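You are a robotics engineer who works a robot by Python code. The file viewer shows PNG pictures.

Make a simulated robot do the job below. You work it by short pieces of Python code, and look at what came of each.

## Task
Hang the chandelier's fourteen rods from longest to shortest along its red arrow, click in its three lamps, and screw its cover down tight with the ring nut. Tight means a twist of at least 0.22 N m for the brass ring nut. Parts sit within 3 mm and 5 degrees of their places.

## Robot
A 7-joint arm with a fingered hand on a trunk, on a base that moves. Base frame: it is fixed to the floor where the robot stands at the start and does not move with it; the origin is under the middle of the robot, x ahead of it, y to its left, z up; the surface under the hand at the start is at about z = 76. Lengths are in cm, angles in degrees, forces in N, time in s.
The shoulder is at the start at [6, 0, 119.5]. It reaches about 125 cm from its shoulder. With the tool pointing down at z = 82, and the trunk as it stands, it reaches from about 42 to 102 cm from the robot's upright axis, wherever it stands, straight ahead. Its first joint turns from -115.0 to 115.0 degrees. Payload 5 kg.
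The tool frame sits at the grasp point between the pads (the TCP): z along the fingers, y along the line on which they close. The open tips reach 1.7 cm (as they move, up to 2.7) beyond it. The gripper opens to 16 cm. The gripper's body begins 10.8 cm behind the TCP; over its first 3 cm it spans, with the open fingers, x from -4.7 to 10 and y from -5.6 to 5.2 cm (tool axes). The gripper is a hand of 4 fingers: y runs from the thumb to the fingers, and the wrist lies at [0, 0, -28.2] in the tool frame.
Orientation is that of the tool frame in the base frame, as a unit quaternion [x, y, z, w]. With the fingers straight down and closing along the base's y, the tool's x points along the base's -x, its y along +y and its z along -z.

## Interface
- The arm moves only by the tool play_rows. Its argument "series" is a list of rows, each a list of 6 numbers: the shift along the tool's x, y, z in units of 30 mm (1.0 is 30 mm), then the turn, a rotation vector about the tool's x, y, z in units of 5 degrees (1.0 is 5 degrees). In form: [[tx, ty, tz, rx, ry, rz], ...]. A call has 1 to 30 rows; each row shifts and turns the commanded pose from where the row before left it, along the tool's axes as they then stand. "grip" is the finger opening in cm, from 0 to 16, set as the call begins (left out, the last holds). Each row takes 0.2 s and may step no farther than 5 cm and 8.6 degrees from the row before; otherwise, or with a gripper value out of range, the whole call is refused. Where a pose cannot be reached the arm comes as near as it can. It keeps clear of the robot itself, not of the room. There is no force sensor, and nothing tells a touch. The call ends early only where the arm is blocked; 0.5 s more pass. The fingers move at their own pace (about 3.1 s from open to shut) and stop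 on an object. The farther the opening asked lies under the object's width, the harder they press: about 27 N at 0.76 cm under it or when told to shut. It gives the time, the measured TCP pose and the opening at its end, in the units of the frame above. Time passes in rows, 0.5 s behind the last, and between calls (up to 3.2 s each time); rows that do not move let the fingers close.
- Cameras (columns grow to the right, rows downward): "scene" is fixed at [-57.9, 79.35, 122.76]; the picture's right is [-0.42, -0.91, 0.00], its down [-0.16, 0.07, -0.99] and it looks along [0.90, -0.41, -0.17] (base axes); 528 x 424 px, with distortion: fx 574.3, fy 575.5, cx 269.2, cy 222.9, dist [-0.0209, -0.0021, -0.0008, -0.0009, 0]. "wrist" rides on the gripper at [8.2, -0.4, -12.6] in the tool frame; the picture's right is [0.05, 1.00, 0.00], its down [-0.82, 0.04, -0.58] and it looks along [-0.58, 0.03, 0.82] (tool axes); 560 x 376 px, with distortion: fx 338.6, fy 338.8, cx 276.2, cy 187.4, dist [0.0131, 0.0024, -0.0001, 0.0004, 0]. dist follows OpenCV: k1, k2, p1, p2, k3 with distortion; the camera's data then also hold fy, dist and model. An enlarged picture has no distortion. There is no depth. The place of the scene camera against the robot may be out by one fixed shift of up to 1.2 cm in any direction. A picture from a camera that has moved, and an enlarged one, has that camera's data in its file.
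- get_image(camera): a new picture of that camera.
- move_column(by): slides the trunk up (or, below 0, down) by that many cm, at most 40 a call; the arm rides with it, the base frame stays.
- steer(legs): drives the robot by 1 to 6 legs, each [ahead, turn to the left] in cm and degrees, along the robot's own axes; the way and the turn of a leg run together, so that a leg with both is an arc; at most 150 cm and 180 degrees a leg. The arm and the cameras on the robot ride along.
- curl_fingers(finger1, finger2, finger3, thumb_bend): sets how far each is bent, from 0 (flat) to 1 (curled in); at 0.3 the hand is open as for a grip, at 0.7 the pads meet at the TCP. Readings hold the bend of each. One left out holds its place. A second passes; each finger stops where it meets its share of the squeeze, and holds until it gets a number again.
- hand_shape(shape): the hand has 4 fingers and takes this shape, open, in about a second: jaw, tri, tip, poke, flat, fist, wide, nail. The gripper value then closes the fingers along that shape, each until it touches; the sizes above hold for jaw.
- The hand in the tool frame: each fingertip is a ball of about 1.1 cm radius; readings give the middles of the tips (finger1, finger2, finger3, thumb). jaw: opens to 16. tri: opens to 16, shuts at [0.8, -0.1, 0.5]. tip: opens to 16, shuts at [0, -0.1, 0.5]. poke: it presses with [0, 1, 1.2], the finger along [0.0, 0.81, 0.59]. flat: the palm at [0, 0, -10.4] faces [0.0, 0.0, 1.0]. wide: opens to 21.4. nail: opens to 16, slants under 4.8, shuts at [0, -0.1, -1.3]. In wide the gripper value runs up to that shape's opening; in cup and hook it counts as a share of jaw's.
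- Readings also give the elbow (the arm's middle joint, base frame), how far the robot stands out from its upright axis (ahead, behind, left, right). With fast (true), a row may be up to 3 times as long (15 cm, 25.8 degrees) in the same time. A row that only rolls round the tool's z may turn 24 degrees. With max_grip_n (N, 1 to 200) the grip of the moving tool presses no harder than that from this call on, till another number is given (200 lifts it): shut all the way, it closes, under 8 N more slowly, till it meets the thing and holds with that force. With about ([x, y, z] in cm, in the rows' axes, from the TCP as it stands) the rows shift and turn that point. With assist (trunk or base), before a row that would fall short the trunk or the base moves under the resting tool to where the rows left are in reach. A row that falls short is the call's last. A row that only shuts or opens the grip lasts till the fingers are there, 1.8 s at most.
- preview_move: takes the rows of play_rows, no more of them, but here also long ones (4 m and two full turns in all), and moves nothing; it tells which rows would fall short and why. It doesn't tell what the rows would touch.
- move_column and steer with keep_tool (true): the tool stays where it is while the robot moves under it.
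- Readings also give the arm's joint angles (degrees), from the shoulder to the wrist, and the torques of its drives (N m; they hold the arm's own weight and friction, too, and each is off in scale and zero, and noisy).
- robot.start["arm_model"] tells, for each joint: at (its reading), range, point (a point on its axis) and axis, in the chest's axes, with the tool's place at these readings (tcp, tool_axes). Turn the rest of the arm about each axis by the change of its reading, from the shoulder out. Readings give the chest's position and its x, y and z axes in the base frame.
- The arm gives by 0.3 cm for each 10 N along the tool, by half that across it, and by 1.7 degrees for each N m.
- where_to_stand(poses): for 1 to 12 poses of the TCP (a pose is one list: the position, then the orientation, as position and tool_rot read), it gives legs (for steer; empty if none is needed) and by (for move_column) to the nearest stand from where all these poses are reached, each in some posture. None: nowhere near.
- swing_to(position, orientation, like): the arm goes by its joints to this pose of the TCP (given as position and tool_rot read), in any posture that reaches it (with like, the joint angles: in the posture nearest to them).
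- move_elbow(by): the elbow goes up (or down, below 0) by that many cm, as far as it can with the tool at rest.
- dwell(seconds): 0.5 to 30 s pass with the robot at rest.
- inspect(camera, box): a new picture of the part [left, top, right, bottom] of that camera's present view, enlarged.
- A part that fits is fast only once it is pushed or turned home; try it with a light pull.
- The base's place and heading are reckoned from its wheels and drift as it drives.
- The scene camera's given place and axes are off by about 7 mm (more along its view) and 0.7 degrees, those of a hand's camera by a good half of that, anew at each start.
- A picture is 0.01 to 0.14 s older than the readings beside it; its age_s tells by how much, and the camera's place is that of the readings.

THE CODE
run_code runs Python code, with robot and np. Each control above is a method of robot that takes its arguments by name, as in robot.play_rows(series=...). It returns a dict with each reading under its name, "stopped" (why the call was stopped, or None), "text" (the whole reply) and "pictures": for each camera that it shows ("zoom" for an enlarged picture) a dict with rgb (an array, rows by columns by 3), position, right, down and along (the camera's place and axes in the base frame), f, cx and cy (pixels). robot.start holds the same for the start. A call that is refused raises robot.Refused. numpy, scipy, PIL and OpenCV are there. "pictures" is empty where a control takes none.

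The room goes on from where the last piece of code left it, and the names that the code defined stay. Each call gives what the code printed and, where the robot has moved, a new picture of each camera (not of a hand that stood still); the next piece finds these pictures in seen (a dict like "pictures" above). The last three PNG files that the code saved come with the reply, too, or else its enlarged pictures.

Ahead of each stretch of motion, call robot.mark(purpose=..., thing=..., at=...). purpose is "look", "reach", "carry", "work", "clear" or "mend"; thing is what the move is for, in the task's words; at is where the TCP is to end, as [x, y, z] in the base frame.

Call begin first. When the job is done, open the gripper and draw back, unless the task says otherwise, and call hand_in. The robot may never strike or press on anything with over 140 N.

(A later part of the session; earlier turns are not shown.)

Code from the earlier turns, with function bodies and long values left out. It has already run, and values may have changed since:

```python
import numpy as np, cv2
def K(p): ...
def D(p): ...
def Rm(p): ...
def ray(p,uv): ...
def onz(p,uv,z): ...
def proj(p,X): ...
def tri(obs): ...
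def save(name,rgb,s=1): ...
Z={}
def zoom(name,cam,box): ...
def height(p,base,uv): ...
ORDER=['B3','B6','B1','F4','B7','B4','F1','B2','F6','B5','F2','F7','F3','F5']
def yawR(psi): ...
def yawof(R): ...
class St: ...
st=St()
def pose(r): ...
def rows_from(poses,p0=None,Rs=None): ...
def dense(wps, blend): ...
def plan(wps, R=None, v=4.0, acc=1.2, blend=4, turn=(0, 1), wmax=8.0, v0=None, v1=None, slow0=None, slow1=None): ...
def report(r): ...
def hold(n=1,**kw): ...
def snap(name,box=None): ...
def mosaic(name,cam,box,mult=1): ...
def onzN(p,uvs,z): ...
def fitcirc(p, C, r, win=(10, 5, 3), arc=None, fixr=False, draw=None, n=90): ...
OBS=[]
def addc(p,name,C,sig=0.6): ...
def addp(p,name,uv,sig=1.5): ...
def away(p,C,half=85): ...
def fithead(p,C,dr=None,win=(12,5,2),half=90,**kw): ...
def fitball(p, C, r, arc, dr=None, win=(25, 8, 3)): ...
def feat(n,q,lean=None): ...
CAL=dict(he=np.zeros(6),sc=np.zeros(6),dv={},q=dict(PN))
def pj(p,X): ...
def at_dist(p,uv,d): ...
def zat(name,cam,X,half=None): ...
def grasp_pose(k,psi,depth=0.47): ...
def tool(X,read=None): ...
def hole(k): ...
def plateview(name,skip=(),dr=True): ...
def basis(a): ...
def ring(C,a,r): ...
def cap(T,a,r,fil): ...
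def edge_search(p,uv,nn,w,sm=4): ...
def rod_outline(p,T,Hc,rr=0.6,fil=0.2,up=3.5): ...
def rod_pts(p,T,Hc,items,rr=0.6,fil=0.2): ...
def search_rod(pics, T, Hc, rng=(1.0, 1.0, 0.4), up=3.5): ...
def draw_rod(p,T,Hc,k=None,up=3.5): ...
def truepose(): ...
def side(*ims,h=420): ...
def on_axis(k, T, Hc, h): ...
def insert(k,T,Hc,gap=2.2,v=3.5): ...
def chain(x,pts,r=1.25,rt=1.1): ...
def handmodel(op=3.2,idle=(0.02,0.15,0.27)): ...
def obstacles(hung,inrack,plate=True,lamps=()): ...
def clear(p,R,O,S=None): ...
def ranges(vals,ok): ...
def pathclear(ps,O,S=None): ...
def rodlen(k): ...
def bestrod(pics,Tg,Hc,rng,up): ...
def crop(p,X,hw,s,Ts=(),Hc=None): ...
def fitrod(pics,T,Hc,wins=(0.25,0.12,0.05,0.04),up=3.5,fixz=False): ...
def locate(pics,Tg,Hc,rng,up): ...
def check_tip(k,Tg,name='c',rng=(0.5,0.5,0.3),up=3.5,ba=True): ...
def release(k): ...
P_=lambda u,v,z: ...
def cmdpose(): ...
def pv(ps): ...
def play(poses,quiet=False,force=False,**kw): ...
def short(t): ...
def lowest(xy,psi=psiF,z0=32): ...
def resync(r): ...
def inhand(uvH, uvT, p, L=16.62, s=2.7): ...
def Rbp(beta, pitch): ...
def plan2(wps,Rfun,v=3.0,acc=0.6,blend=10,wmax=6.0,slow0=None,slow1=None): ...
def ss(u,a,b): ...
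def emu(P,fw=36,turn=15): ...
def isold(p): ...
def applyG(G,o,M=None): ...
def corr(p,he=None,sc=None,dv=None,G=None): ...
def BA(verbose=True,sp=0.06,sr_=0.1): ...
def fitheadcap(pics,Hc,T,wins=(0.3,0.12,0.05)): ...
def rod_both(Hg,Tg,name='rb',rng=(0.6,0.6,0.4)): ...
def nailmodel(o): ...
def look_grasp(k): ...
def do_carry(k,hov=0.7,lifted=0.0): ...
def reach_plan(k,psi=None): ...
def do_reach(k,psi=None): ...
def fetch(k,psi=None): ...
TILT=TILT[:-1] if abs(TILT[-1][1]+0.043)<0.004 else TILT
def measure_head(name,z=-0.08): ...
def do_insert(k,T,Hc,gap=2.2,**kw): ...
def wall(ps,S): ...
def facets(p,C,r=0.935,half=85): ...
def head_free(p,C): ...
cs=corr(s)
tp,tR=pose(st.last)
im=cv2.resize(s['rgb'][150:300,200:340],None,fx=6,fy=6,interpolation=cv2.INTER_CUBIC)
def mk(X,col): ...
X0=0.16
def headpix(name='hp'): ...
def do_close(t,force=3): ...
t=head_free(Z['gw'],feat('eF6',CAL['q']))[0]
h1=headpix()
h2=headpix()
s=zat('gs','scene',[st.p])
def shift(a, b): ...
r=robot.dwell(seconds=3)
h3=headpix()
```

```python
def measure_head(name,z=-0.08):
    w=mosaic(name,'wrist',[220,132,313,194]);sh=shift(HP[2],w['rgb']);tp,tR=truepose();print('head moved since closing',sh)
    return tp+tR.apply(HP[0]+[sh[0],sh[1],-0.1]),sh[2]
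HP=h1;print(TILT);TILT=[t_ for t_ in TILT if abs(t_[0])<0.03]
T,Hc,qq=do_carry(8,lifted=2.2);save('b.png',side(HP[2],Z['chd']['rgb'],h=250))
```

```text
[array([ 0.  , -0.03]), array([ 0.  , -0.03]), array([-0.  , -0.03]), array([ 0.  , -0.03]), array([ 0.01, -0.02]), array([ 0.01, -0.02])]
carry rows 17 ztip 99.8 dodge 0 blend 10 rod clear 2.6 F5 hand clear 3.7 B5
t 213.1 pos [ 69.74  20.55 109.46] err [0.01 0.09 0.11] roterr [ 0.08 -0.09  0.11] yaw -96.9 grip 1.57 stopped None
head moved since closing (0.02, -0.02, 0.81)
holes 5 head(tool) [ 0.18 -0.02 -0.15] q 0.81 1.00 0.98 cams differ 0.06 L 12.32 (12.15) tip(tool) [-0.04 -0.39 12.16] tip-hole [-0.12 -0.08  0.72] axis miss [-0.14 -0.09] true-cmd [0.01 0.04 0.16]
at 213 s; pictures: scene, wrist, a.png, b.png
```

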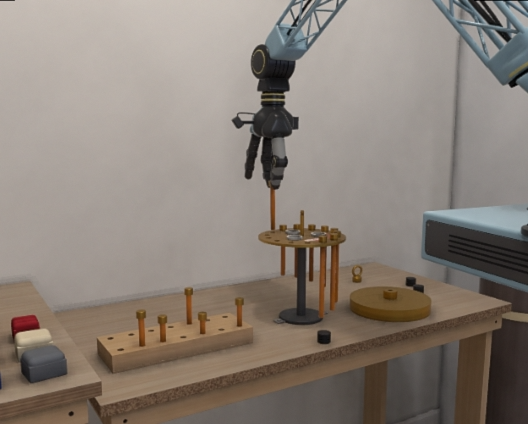

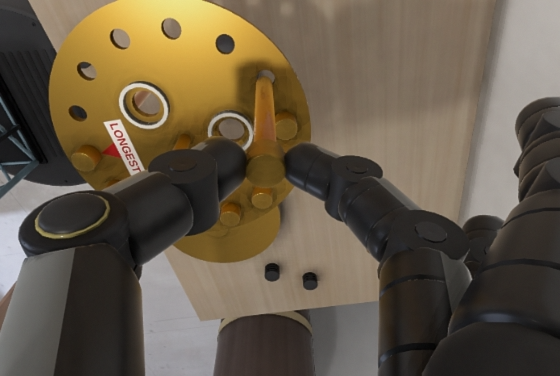

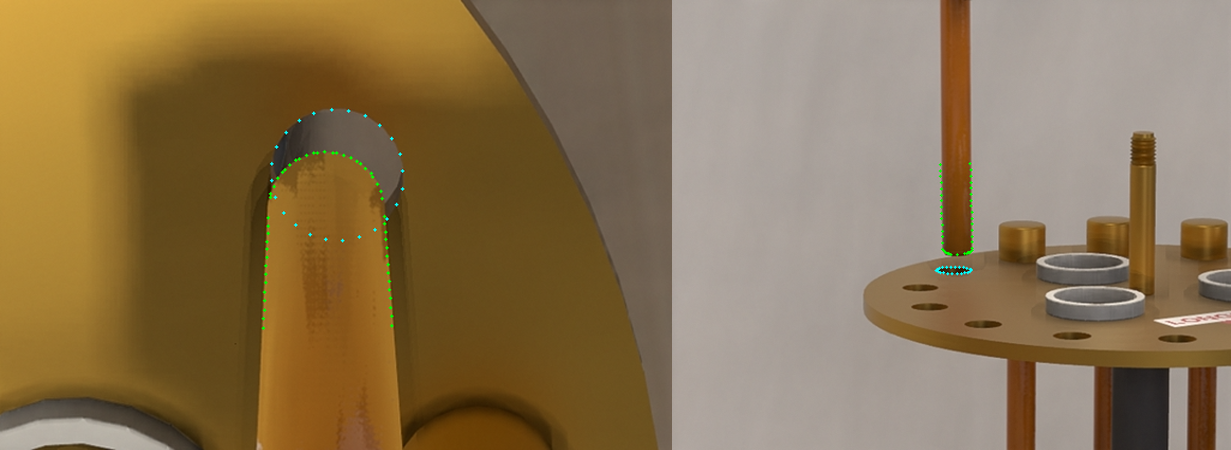

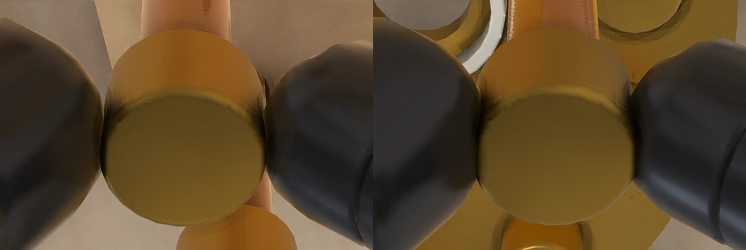

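```python
assert do_insert(8,T,Hc)
release(8)
DEPTH=0.72
def grab(k,psi=None):
    global HP
    t,qq=do_reach(k,psi);t,rr,q2=head_free(Z['gw'],feat('e'+ORDER[k],CAL['q']));print('free fit',t,rr,q2)
    assert qq>0.7 and q2>0.7 and abs(t[0]-X0)<0.45 and abs(t[1]+0.1)<0.35 and -0.3<t[2]<0.15,'head off centre'
    do_close(t);HP=headpix();print('after closing',HP[:2])
    assert abs(HP[0][0]-X0)<0.25
PIN=np.array([0.1,-0.1,0.5])
grab(9)
```

```text
insert rows 9 trim 0 clear 1.24 head7
t 215.2 pos [69.64 20.41 98.69] err [ 0.11 -0.01  0.03] roterr [ 0.16 -0.01  0.11] yaw -96.9 grip 1.56 stopped None
head moved since closing (0.02, -0.02, 0.73)
head in tool [ 0.18 -0.02 -0.15] 0.73 head-hole [ 0.17 -0.02  2.22] grip 1.56 [0.15, 0.67, 0.14, 0.65]
reach rows 16 clear 1.30 head8
t 220.2 pos [59.71 45.41 87.86] err [ 0.07 -0.1   0.23] roterr [-0.12 -0.19 -0.25] yaw -65.3 grip 2.9 stopped None
head in tool [ 0.22 -0.1   0.11] q 1.0 vs model [0.02 0.01 0.  ]
free fit [ 0.17 -0.1   0.18] 0.928982857727635 1.0
Traceback (most recent call last):
  File "code85", line 12, in <module>
    grab(9)
    ~~~~^^^
  File "code85", line 8, in grab
    assert qq>0.7 and q2>0.7 and abs(t[0]-X0)<0.45 and abs(t[1]+0.1)<0.35 and -0.3<t[2]<0.15,'head off centre'
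           ^^^^^^^^^^^^^^^^^^^^^^^^^^^^^^^^^^^^^^^^^^^^^^^^^^^^^^^^^^^^^^^^^^^^^^^^^^^^^^^^^
AssertionError: head off centre
at 220 s; pictures: scene, wrist, c.png, b.png
```

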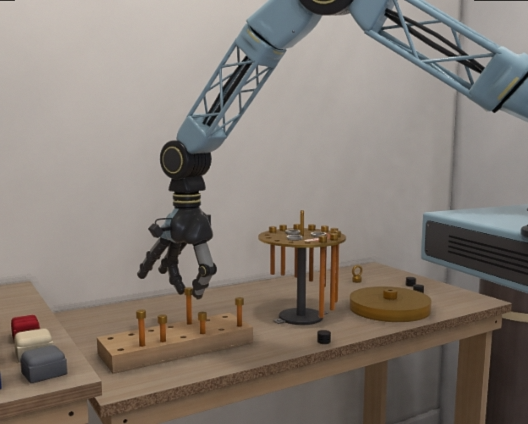

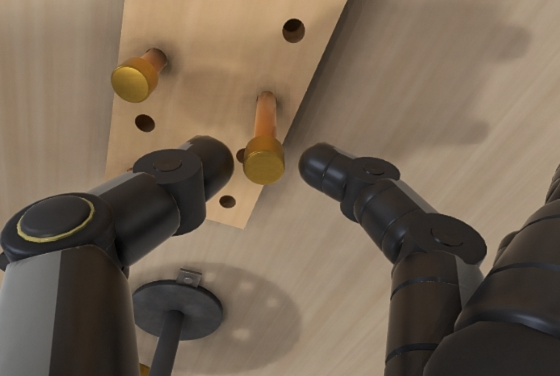

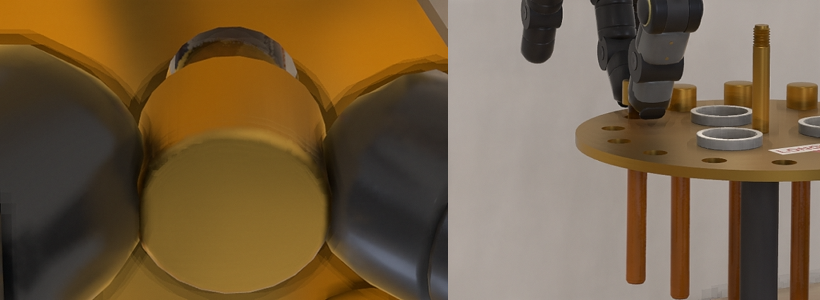

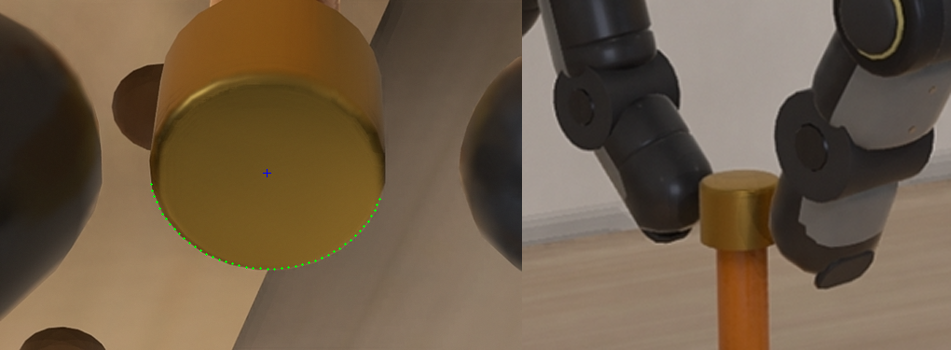

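```python
print(np.mean([l[2][0]-l[0] for l in st.log[-14:]],axis=0))
def do_close(t,force=3):
    off=np.array([t[0]-X0,t[1]+0.1,t[2]+0.07]);ps=[]
    if abs(off[0])>0.07 or abs(off[1])>0.15 or abs(off[2])>0.12: ps=[(st.p+st.R.apply(off),st.R)]
    ps=ps+[ps[-1] if ps else (st.p.copy(),st.R)]
    r=play(ps,grip=0,max_grip_n=force,quiet=True)
    for i in range(3):
        gap=r['fingertips'][1][1]-r['fingertips'][3][1]
        if gap>4.2: print('gap',gap,'waiting');r=hold(2,quiet=True)
    print('t',r['time_s'],'grip',r['grip_width'],r['fingertips'][1],r['fingertips'][3],r['bend']);assert 1.2<r['grip_width']<2.1
def grab(k,psi=None,reach=True):
    global HP
    if reach: do_reach(k,psi)
    t,rr,q2=head_free(Z['gw'],feat('e'+ORDER[k],CAL['q']));print('free fit',t,rr,q2)
    assert q2>0.7 and abs(t[0]-X0)<0.45 and abs(t[1]+0.1)<0.35 and abs(t[2])<0.4,'head off centre'
    do_close(t);HP=headpix();print('after closing',HP[:2])
    assert abs(HP[0][0]-X0)<0.25
grab(9,reach=False)
st.p=st.p+[0.04,-0.05,0.08]
T,Hc,qq=do_carry(9);save('b.png',side(HP[2],Z['chd']['rgb'],h=250))
```

```text
[-0.   -0.06  0.07]
free fit [ 0.17 -0.1   0.18] 0.928982857727635 1.0
t 221.1 grip 1.52 [0.01, 1.87, 0.61] [-0.08, -2.15, 0.45] [0.02, 0.66, 0.02, 0.66]
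after closing (array([ 0.23, -0.1 , -0.05]), 1.0)
carry rows 18 ztip 99.8 dodge 0 blend 10 rod clear 3.0 plate hand clear 5.2 F5
t 225.2 pos [ 66.93  23.43 108.48] err [-0.11  0.06  0.05] roterr [-0.25  0.03 -0.19] yaw -65.2 grip 1.64 stopped None
head moved since closing (-0.01, -0.01, 0.76)
holes 4 head(tool) [ 0.22 -0.11 -0.15] q 0.76 0.89 1.00 cams differ 0.23 L 10.97 (11.25) tip(tool) [ 0.42 -0.17 10.82] tip-hole [-0.22  0.37  1.02] axis miss [-0.23  0.37] true-cmd [-0.12  0.04  0.03]
at 225 s; pictures: scene, wrist, a.png, b.png
```

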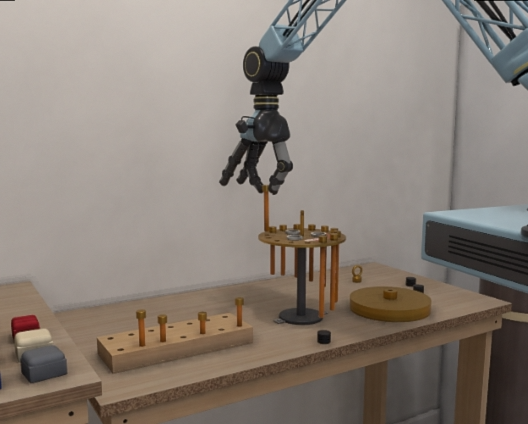

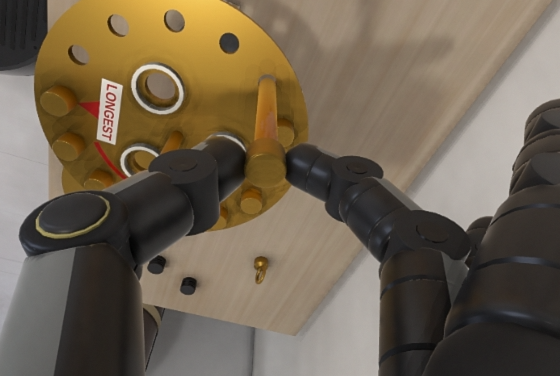

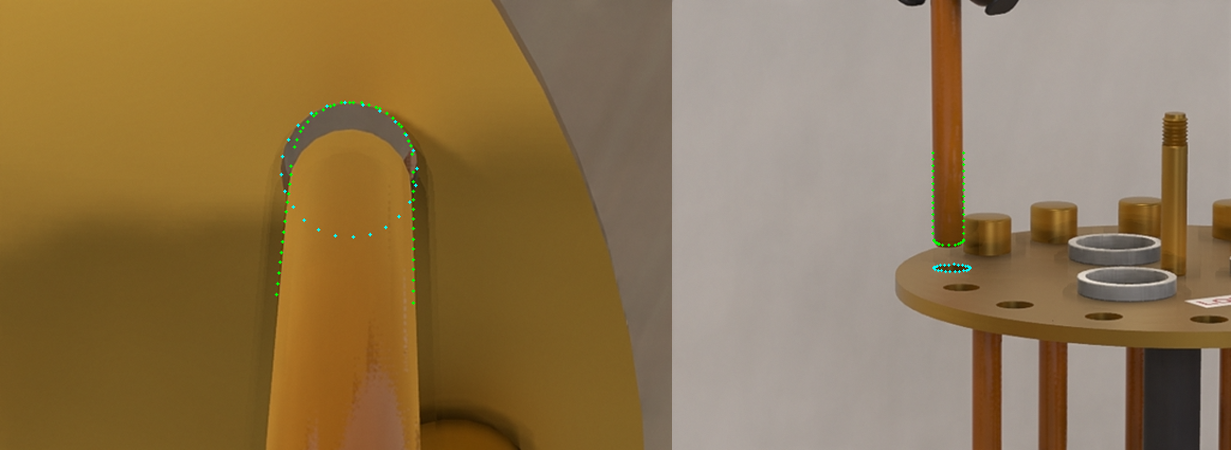

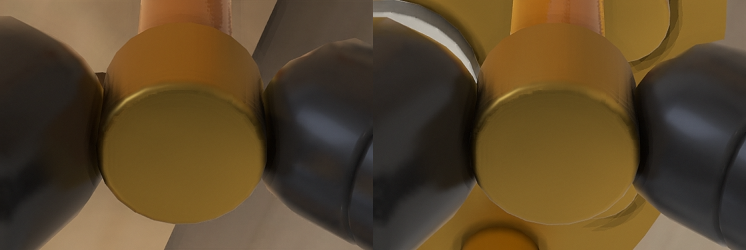

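```python
def inside_ok(p,T,Hc):
    it=[i for i in rod_outline(p,T,Hc) if i[0]<0];uv=rod_pts(p,T,Hc,it)-5*np.array([n for h,n in it]);c=p['rgb'][np.clip(np.rint(uv[:,1]).astype(int),0,p['rgb'].shape[0]-1),np.clip(np.rint(uv[:,0]).astype(int),0,p['rgb'].shape[1]-1)].astype(float)
    return float((((c[:,0]-c[:,2])/(c[:,0]+1))>0.4).mean())
def locate(pics,Tg,Hc,rng,up):
    cw,cs=pics;ex=pose(st.last)[1].apply([1,0,0]);C=[]
    for dx in (-0.45,-0.3,-0.15,0,0.15,0.3,0.45):
        T0=Tg+ex*dx;T0=search_rod([cw],T0,Hc,(0.15,0.15,0.0),up=up)
        try: Tw,q1=fitrod([cw],T0,Hc,wins=(0.1,0.05,0.04),up=up,fixz=True)
        except Exception: continue
        it=rod_outline(cw,Tw,Hc,up=up);g=edge_search(cw,rod_pts(cw,Tw,Hc,it),np.array([n for h,n in it]),1.5)[2]
        C.append((np.minimum(g,5).mean()*q1*(0.3+inside_ok(cw,Tw,Hc)),Tw,q1))
    _,Tw,q1=max(C,key=lambda c:c[0])
    Ts=search_rod([cs],Tw,Hc,(0.0,0.3,0.3),up=up);Ts,q2=fitrod([cs],Ts,Hc,wins=(0.08,0.06),up=up)
    o=cs['position'];d=Ts-o;Ts=o+d*((Tw-o)[:2]@d[:2])/(d[:2]@d[:2])
    o=cw['position'];Tw=o+(Tw-o)*(Ts[2]-o[2])/(Tw[2]-o[2])
    n=np.array([d[1],-d[0],0])/np.linalg.norm(d[:2]);e=(Ts-Tw)@n
    return Tw,Ts,Tw+0.5*e*n,e,q1,q2
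TILT=TILT[:-1]
T,Hc,qq=check_tip(9,hole(9)+[0,0.05,0.9],ba=False)
```

```text
head moved since closing (-0.01, -0.01, 0.76)
holes - head(tool) [ 0.22 -0.11 -0.15] q 0.76 0.92 1.00 cams differ 0.04 L 10.99 (11.25) tip(tool) [ 0.21 -0.11 10.84] tip-hole [-0.07  0.2   1.  ] axis miss [-0.07  0.2 ] true-cmd [-0.12  0.04  0.03]
at 225 s; pictures: a.png
```

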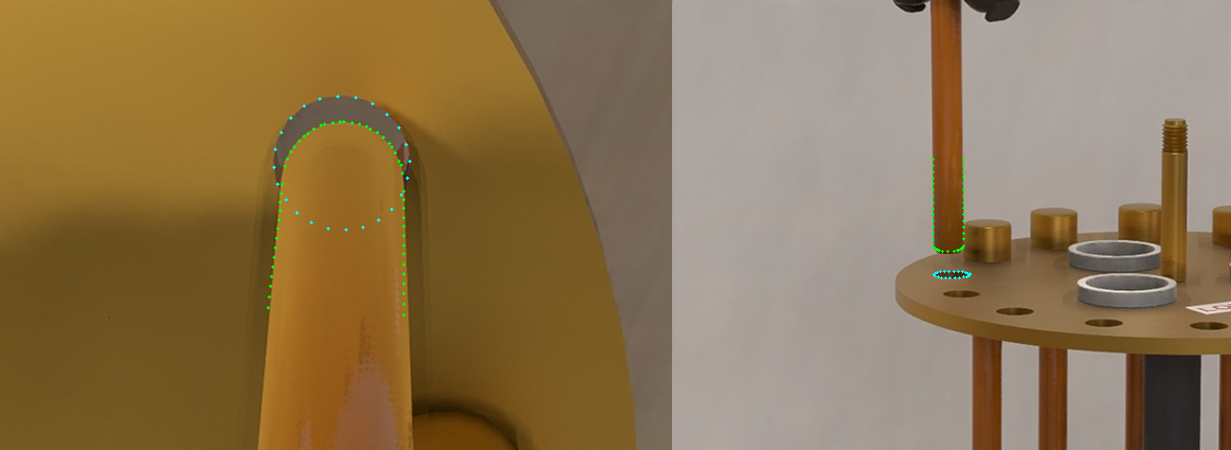

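```python
TILT=[np.array([0.0,-0.015])]
assert do_insert(9,T-[0,0.03,0.08],Hc)
release(9)
grab(10)
T,Hc,qq=do_carry(10);save('b.png',side(HP[2],Z['chd']['rgb'],h=200))
```

```text
insert rows 9 trim 0 clear 1.45 head8
t 227.5 pos [66.91 23.04 98.77] err [-0.21 -0.09 -0.02] roterr [ 0.1  -0.06 -0.25] yaw -65.3 grip 1.64 stopped None
head moved since closing (0.0, 0.0, 0.79)
head in tool [ 0.23 -0.1  -0.15] 0.79 head-hole [-0.08 -0.09  2.3 ] grip 1.64 [0.11, 0.67, 0.1, 0.65]
reach rows 18 clear 1.58 head9
t 233.4 pos [51.03 57.85 86.67] err [-0.21 -0.01 -0.06] roterr [-0.11 -0.2   0.03] yaw -57.0 grip 2.91 stopped None
head in tool [ 0.02  0.11 -0.18] q 1.0 vs model [0.01 0.04 0.  ]
free fit [-0.06  0.11 -0.08] 0.9266315751334417 1.0
t 234.3 grip 1.24 [-0.01, 1.86, 0.69] [0.01, -2.07, 0.54] [0.01, 0.66, 0.01, 0.67]
after closing (array([ 0.12,  0.14, -0.05]), 1.0)
carry rows 22 ztip 99.8 dodge 0 blend 10 rod clear 2.6 F3 hand clear 3.2 F3
t 239.3 pos [ 63.35  24.64 107.46] err [-0.03  0.02 -0.07] roterr [-0.26  0.01  0.03] yaw -57.0 grip 1.27 stopped None
head moved since closing (0.0, -0.03, 0.73)
holes 3 head(tool) [ 0.12  0.11 -0.15] q 0.73 0.89 0.62 cams differ -0.00 L 10.32 (10.35) tip(tool) [ 0.23 -0.27 10.16] tip-hole [-0.24  0.09  0.72] axis miss [-0.27  0.08] true-cmd [-0.02  0.03 -0.03]
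at 239 s; pictures: scene, wrist, c.png, a.png, b.png
```

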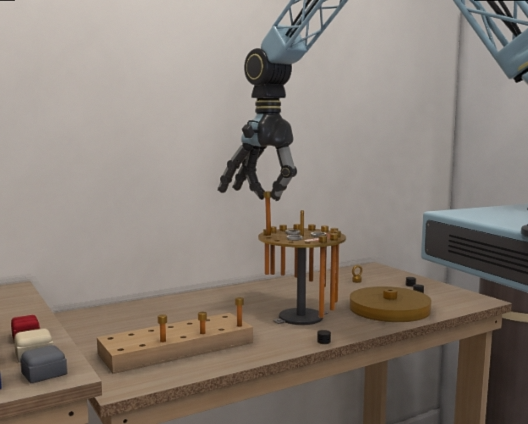

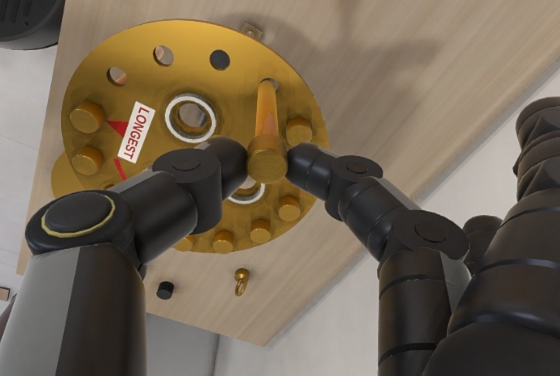

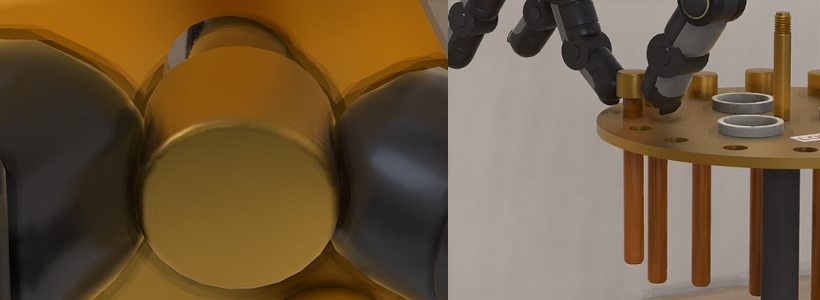

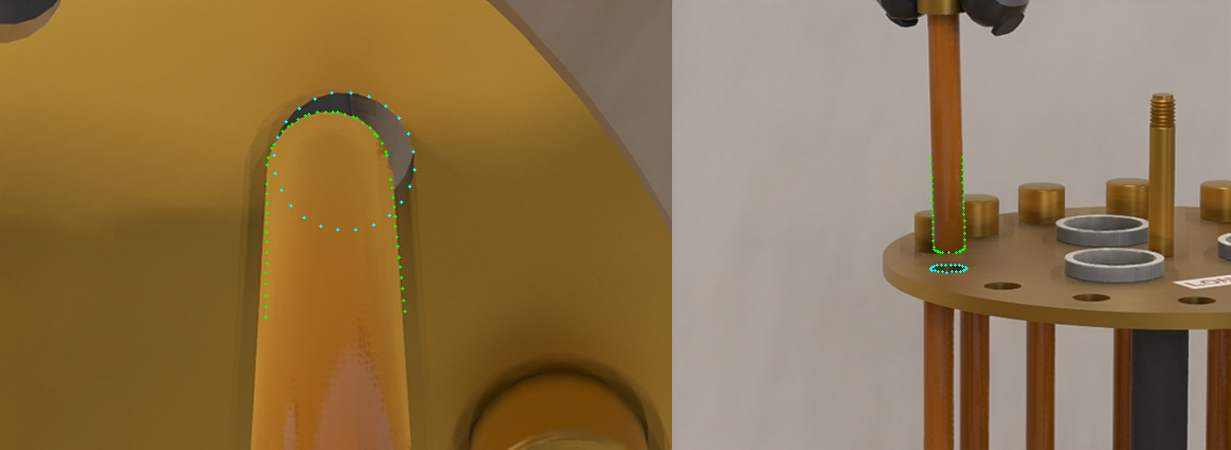

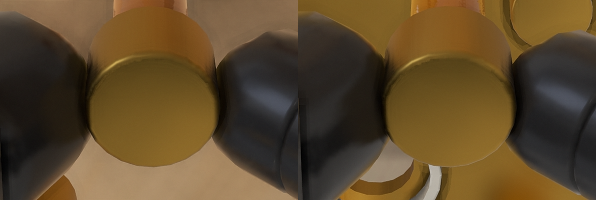

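```python
def do_close(t,force=3):
    off=np.array([t[0]-X0,t[1]+0.05,t[2]+0.07]);ps=[]
    if abs(off[0])>0.07 or abs(off[1])>0.15 or abs(off[2])>0.12: ps=[(st.p+st.R.apply(off),st.R)]
    ps=ps+[ps[-1] if ps else (st.p.copy(),st.R)]
    r=play(ps,grip=0,max_grip_n=force,quiet=True)
    for i in range(3):
        gap=r['fingertips'][1][1]-r['fingertips'][3][1]
        if gap>4.2: print('gap',gap,'waiting');r=hold(2,quiet=True)
    print('t',r['time_s'],'grip',r['grip_width'],r['fingertips'][1],r['fingertips'][3],r['bend']);assert 3.5<gap<4.25
do_insert(10,T,Hc);assert st.last['grip_width']>0.9
release(10)
grab(11)
T,Hc,qq=do_carry(11);save('b.png',side(HP[2],Z['chd']['rgb'],h=200))
```

```text
insert rows 8 trim 0 clear 0.65 ring2
t 241.2 pos [63.32 24.37 98.86] err [-0.   -0.03  0.01] roterr [ 0.05 -0.16  0.03] yaw -57.0 grip 1.26 stopped None
head moved since closing (0.03, -0.07, 0.68)
head in tool [ 0.15  0.07 -0.15] 0.68 head-hole [ 0.06 -0.01  2.39] grip 1.26 [0.14, 0.66, 0.14, 0.67]
reach rows 13 clear 1.46 head10
t 245.9 pos [53.54 36.15 85.95] err [-0.14  0.07  0.12] roterr [-0.04 -0.11 -0.09] yaw -37.1 grip 3.09 stopped None
head in tool [ 0.04 -0.2  -0.  ] q 1.0 vs model [-0.15 -0.05  0.  ]
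free fit [-0.   -0.2   0.06] 0.9299355815584929 1.0
t 246.8 grip 1.44 [0.02, 1.85, 0.64] [0.04, -1.98, 0.41] [0.02, 0.66, 0.03, 0.67]
after closing (array([ 0.14,  0.22, -0.05]), 1.0)
carry rows 16 ztip 99.8 dodge 0 blend 10 rod clear 3.0 plate hand clear 4.1 F5
t 250.5 pos [ 59.58  24.43 106.47] err [-0.1   0.13 -0.16] roterr [-0.   -0.   -0.09] yaw -37.1 grip 1.53 stopped None
head moved since closing (0.01, -0.04, 0.86)
holes 2 head(tool) [ 0.15  0.18 -0.15] q 0.86 0.94 0.75 cams differ 0.01 L 9.19 (9.45) tip(tool) [ 0.07 -0.16  9.04] tip-hole [-0.1   0.22  0.82] axis miss [-0.11  0.19] true-cmd [-0.14  0.14 -0.15]
at 250 s; pictures: scene, wrist, c.png, a.png, b.png
```

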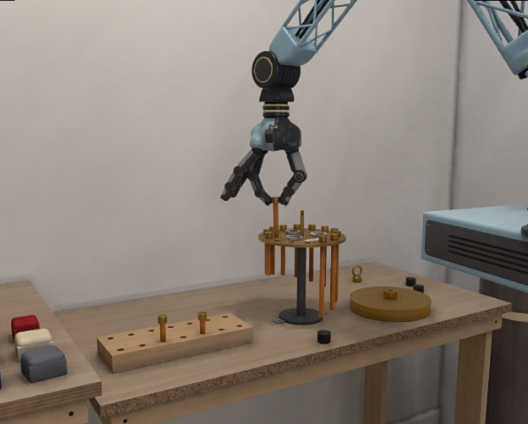

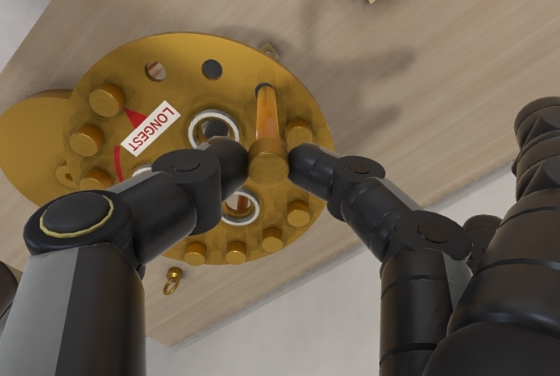

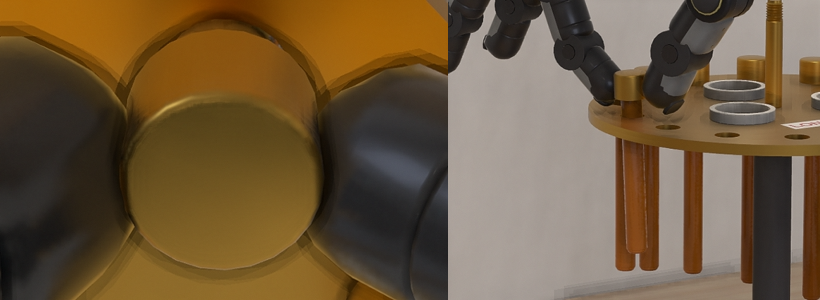

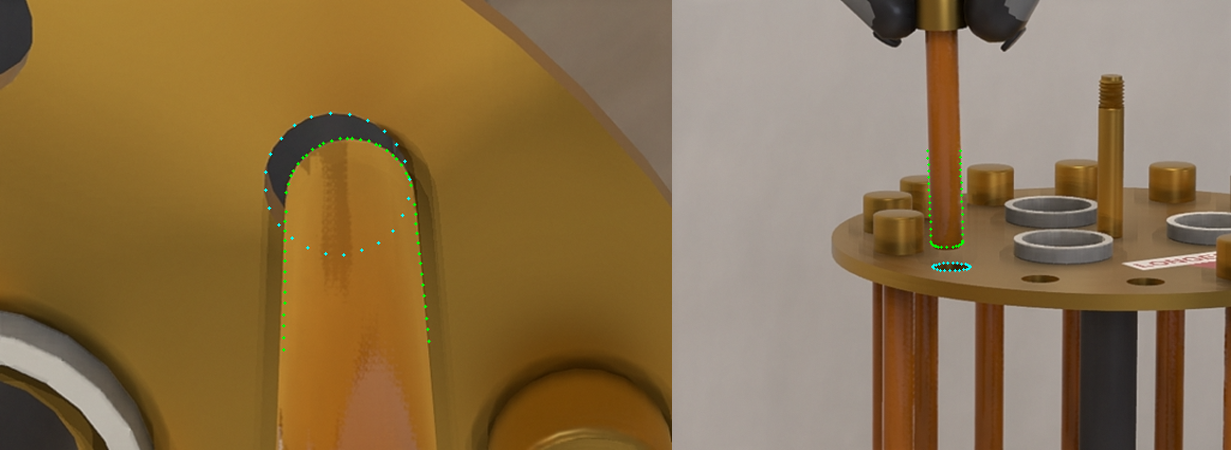

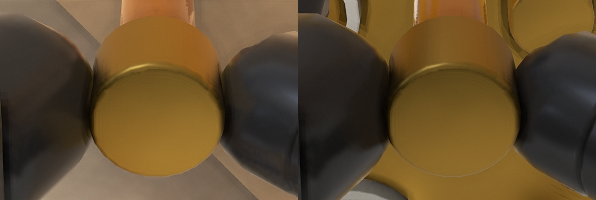

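```python
do_insert(11,T,Hc);assert st.last['grip_width']>0.9
release(11)
grab(12)
T,Hc,qq=do_carry(12);save('b.png',side(HP[2],Z['chd']['rgb'],h=200))
```

```text
insert rows 8 trim 0 clear 0.48 ring2
t 252.4 pos [59.48 23.87 99.01] err [-0.19  0.03  0.04] roterr [-0.11  0.04 -0.09] yaw -37.1 grip 1.53 stopped None
head moved since closing (0.01, -0.04, 0.79)
head in tool [ 0.15  0.18 -0.15] 0.79 head-hole [-0.01 -0.03  2.54] grip 1.53 [0.15, 0.66, 0.14, 0.66]
reach rows 17 clear 1.31 head10
t 257.8 pos [51.61 53.67 84.85] err [-0.09  0.06 -0.08] roterr [ 0.11 -0.12 -0.09] yaw -3.1 grip 2.82 stopped None
head in tool [ 0.02 -0.28 -0.2 ] q 1.0 vs model [-0.02 -0.12  0.  ]
free fit [-0.   -0.28 -0.17] 0.9315905442099296 1.0
t 258.7 grip 1.01 [-0.03, 1.93, 0.83] [0.05, -1.93, 0.47] [0.02, 0.66, 0.02, 0.67]
after closing (array([ 0.16,  0.06, -0.05]), 1.0)
carry rows 20 ztip 99.8 dodge 0 blend 10 rod clear 2.7 head11 hand clear 4.4 F5
t 263.2 pos [ 56.18  22.36 105.7 ] err [-0.13 -0.02 -0.03] roterr [-0.23  0.12 -0.09] yaw -3.1 grip 1.65 stopped None
head moved since closing (-0.1, -0.09, 0.81)
holes 1 head(tool) [ 0.06 -0.03 -0.15] q 0.81 0.72 0.96 cams differ 0.22 L 8.70 (8.55) tip(tool) [-0.56 -0.14  8.52] tip-hole [0.43 0.04 0.56] axis miss [0.47 0.03] true-cmd [-0.13 -0.02 -0.03]
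at 263 s; pictures: scene, wrist, c.png, a.png, b.png
```

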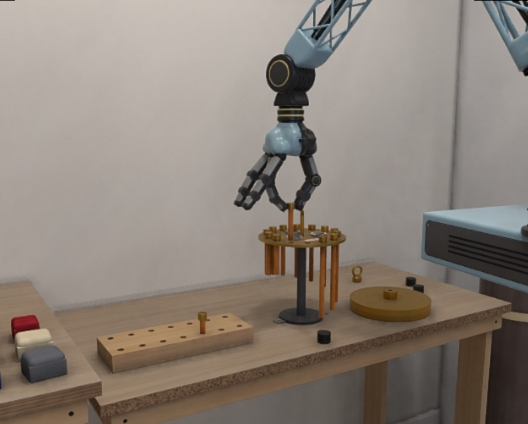

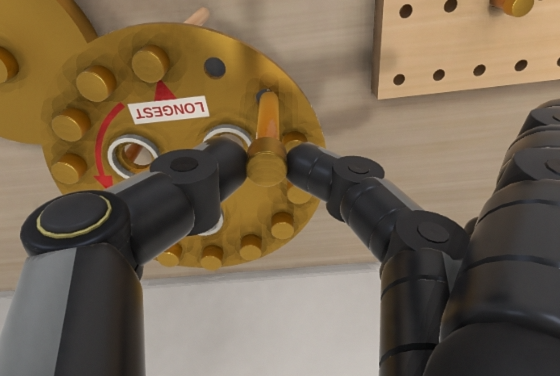

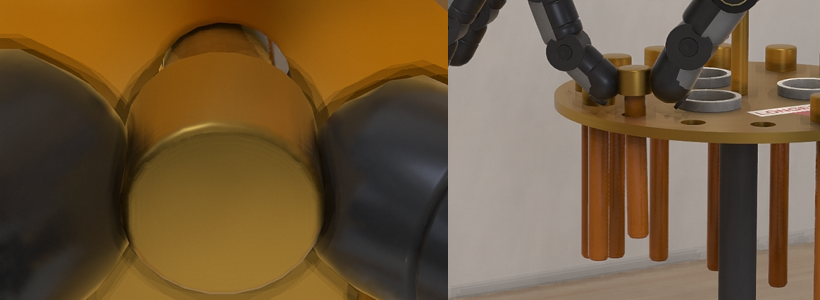

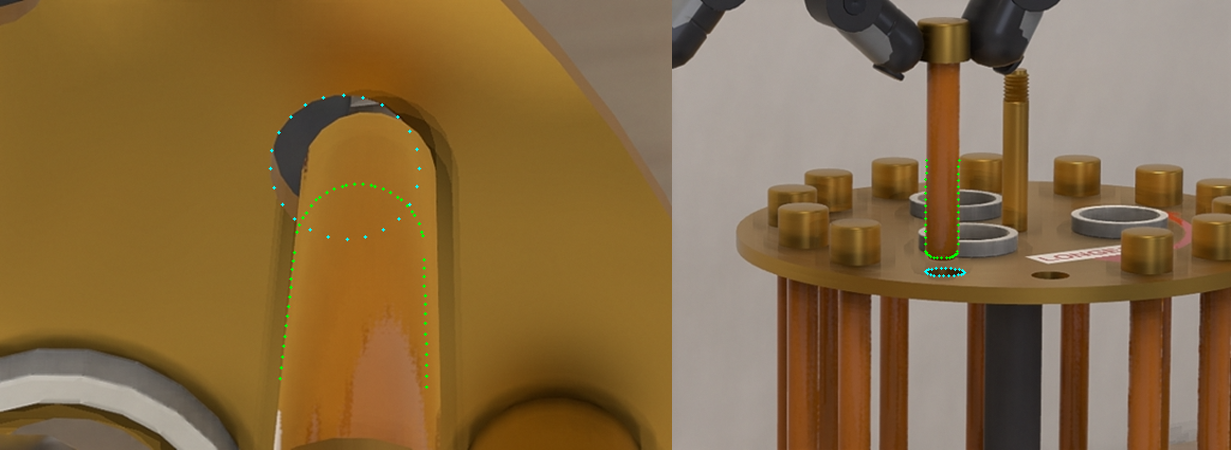

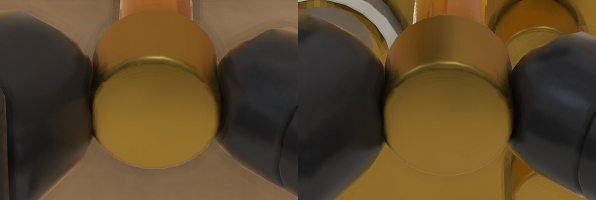

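```python
TILT=TILT[:-1]
tp,tR=truepose();T,Hc,qq=check_tip(12,tp+tR.apply([0.15,0.05,8.4]),ba=False)
```

```text
head moved since closing (-0.1, -0.09, 0.81)
holes - head(tool) [ 0.06 -0.03 -0.15] q 0.81 0.98 0.94 cams differ -0.02 L 8.54 (8.55) tip(tool) [0.13 0.04 8.39] tip-hole [-0.25  0.26  0.69] axis miss [-0.26  0.26] true-cmd [-0.13 -0.02 -0.03]
at 263 s; pictures: a.png
```

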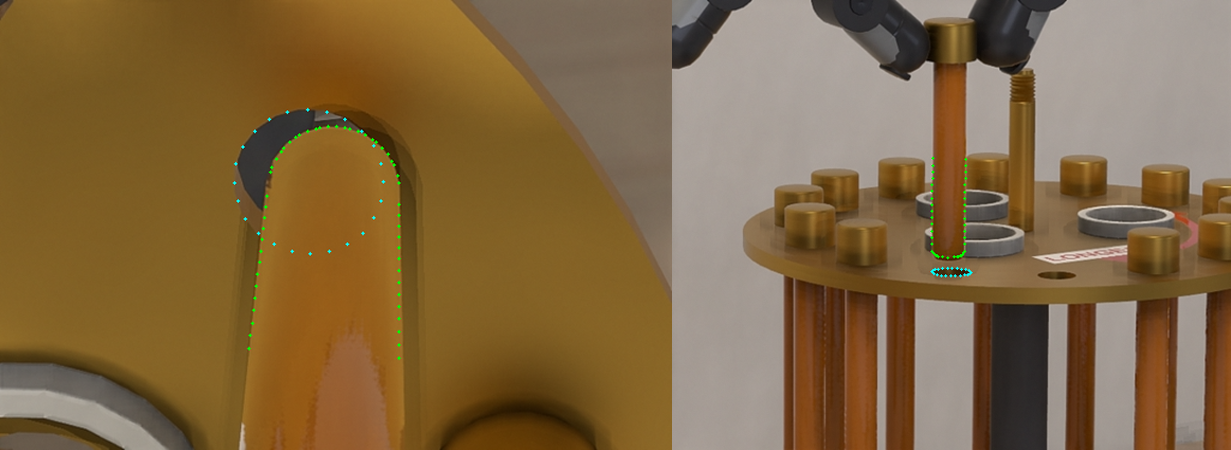

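```python
def insert(k,T,Hc,gap=2.2,v=3.5):
    tp,tR=truepose();h=T[2]-hole(k)[2];p1,a=on_axis(k,T,Hc,min(0.2,h-0.1))
    dz=(hole(k)[2]+gap)-(tp[2]+p1[2]-st.p[2]);p2=p1+a*dz/a[2];d=p1-st.p
    return plan([st.p+[d[0],d[1],d[2]*0.5],p1,p2],v=v,blend=0.3,slow0=(np.linalg.norm(d)+0.9,0.5),slow1=(0.8,0.6),v0=0.2)
do_insert(12,T,Hc);assert st.last['grip_width']>0.9
release(12)
grab(13)
T,Hc,qq=do_carry(13);save('b.png',side(HP[2],Z['chd']['rgb'],h=200))
```

```text
insert rows 8 trim 0 clear 0.92 head11
t 265.2 pos [56.39 22.28 98.72] err [-0.12  0.13 -0.13] roterr [-0.23  0.01 -0.09] yaw -3.1 grip 1.65 stopped None
head moved since closing (-0.1, -0.09, 0.82)
head in tool [ 0.06 -0.03 -0.15] 0.82 head-hole [0.04 0.14 2.25] grip 1.65 [0.1, 0.66, 0.14, 0.66]
reach rows 17 clear 1.38 head12
t 270.7 pos [52.42 44.77 84.11] err [-0.13 -0.13  0.08] roterr [-0.1   0.21 -0.05] yaw 52.0 grip 2.9 stopped None
head in tool [-0.07 -0.17 -0.04] q 1.0 vs model [ 0.03 -0.04  0.  ]
free fit [-0.11 -0.17  0.01] 0.9301580260318105 1.0
t 271.6 grip 1.18 [0.01, 1.84, 0.66] [0.0, -1.93, 0.48] [0.01, 0.66, 0.02, 0.67]
after closing (array([ 0.21, -0.06, -0.05]), 1.0)
carry rows 19 ztip 99.8 dodge 0 blend 10 rod clear 2.0 head12 hand clear 4.3 stud
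t 275.9 pos [ 53.99  18.9  104.74] err [-0.12 -0.18 -0.09] roterr [-0.1   0.21 -0.05] yaw 52.0 grip 1.31 stopped None
head moved since closing (-0.02, -0.01, 0.76)
holes 0 head(tool) [ 0.19 -0.07 -0.15] q 0.76 0.94 0.81 cams differ 0.02 L 7.48 (7.65) tip(tool) [ 0.1  -0.22  7.33] tip-hole [-0.2  -0.24  0.79] axis miss [-0.18 -0.25] true-cmd [-0.12 -0.18 -0.09]
at 276 s; pictures: scene, wrist, c.png, a.png, b.png
```

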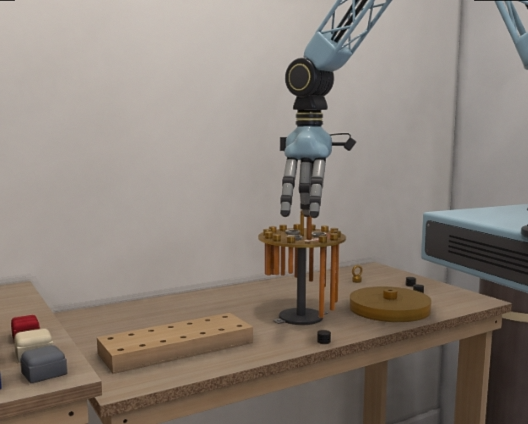

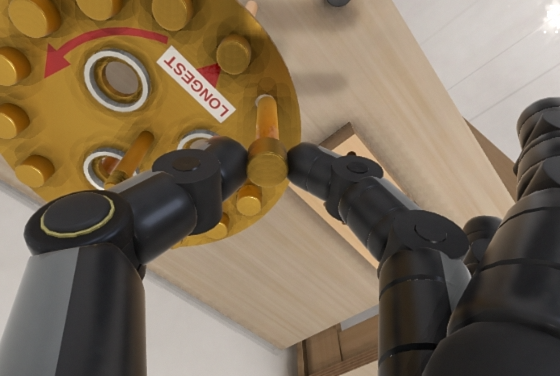

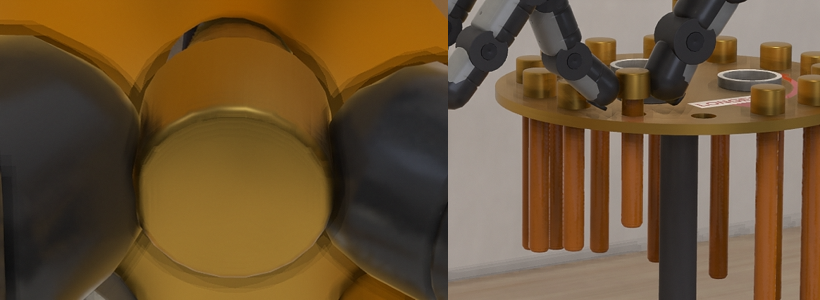

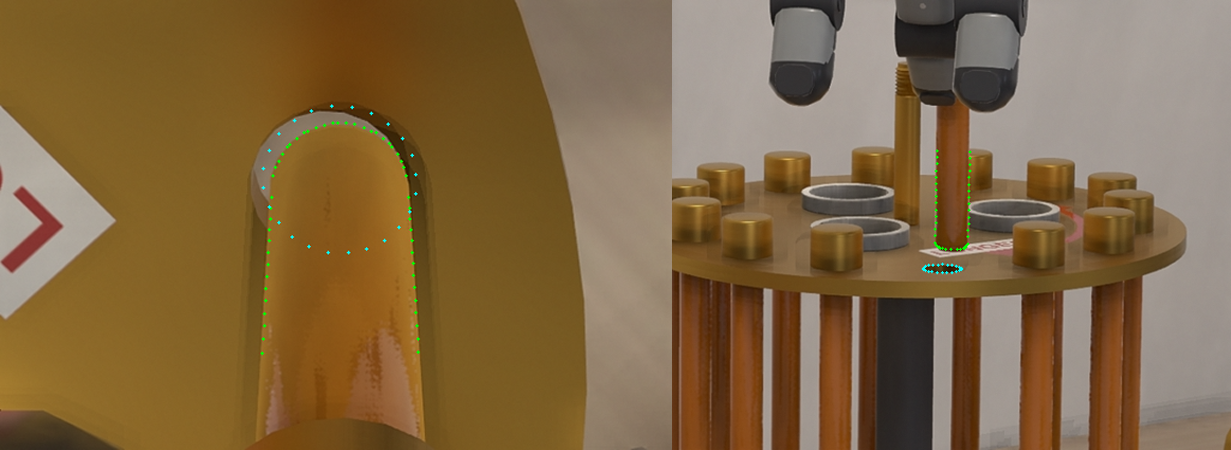

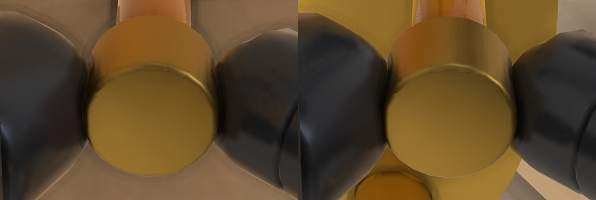

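```python
def ringview(js,name='rv'):
    for j in js:
        C=feat('sock%d'%j,CAL['q']);w=zat(name,'wrist',[C],half=(42,34));cw=corr(w)
        c=fitcirc(cw,C,1.83,win=(12,5,2),fixr=True,arc=away(cw,C,88));print('ring',j,c[0]-C,c[2:])
        if c[3]>0.8: OBS.append((w,'sock%d'%j,pj(cw,c[0])[0],1.2))
ringview([0])
w=Z['cw'];cw=corr(w);a0=away(cw,hole(13),0)[0]+180
dr=w['rgb'].copy();c=fitcirc(cw,hole(13)+truepose()[1].apply([-0.04,-0.1,0]),0.69,win=(6,3,2),fixr=True,arc=(a0-20,a0+100),draw=dr);print(c,c[0]-hole(13));save('c.png',dr)
if c[3]>0.8: OBS.append((w,'h13',pj(cw,c[0])[0],1.2))
BA(False);print(CAL['dv'][len(st.log)])
T,Hc,qq=check_tip(13,T+CAL['dv'][len(st.log)][:3],ba=False)
```

```text
ring 0 [ 0.15 -0.05  0.  ] (0.36904531024276216, 0.9666666666666667)
(array([54.4 , 18.89, 96.62]), 0.69, 0.23850740356514288, 1.0) [ 0.12 -0.03 -0.  ]
[-0.08  0.03 -0.06  0.03  0.04 -0.01]
head moved since closing (-0.02, -0.01, 0.77)
holes - head(tool) [ 0.19 -0.07 -0.15] q 0.77 0.94 0.91 cams differ -0.02 L 7.39 (7.65) tip(tool) [ 0.11 -0.21  7.24] tip-hole [-0.31 -0.21  0.82] axis miss [-0.29 -0.21] true-cmd [-0.19 -0.14 -0.15]
at 276 s; pictures: c.png, a.png
```

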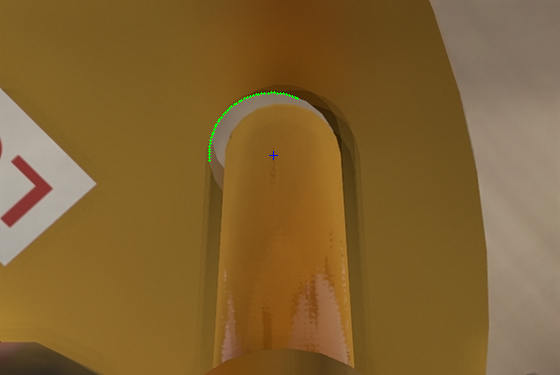

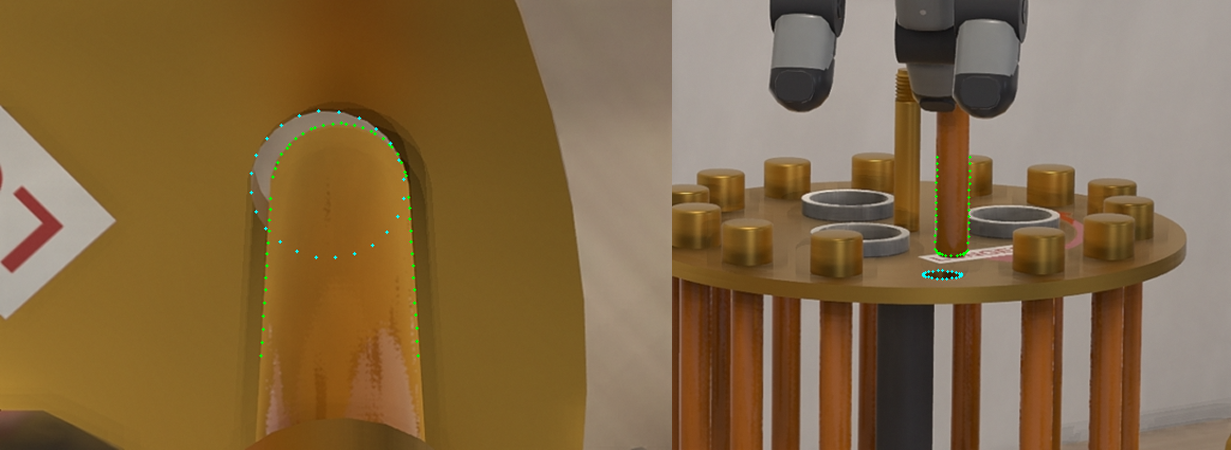

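```python
do_insert(13,T,Hc);assert st.last['grip_width']>0.9
release(13)
q=CAL['q'];s=zat('lA','scene',[feat('lampA',q)]);s2=zat('lB','scene',[feat('lampB',q),feat('lampC',q)])
save('a.png',side(s['rgb'][130:310,170:360],s2['rgb'][110:320,150:380],h=650))
m=mosaic('pl','scene',[255,205,350,330]);save('b.png',m['rgb'])
print({n:feat(n,q) for n in ('lampA','lampB','lampC','knob','sock0','sock1','sock2','stud')})
```

```text
insert rows 8 trim 0 clear 1.10 ring2
t 277.9 pos [54.33 19.1  98.89] err [-0.18 -0.16 -0.08] roterr [-0.1   0.21 -0.05] yaw 52.0 grip 1.31 stopped None
head moved since closing (-0.03, -0.01, 0.72)
head in tool [ 0.18 -0.07 -0.15] 0.72 head-hole [-0.02  0.    2.42] grip 1.31 [0.14, 0.66, 0.14, 0.66]
{'lampA': array([46.05, 19.07, 78.22]), 'lampB': array([ 73.99, -27.09,  78.22]), 'lampC': array([ 66.53, -23.82,  78.22]), 'knob': array([58.69, -8.07, 80.97]), 'sock0': array([60.69, 12.44, 97.23]), 'sock1': array([66.27, 16.54, 97.23]), 'sock2': array([59.93, 19.32, 97.23]), 'stud': array([ 62.3 ,  16.1 , 102.78])}
at 280 s; pictures: scene, wrist, c.png, a.png, b.png
```

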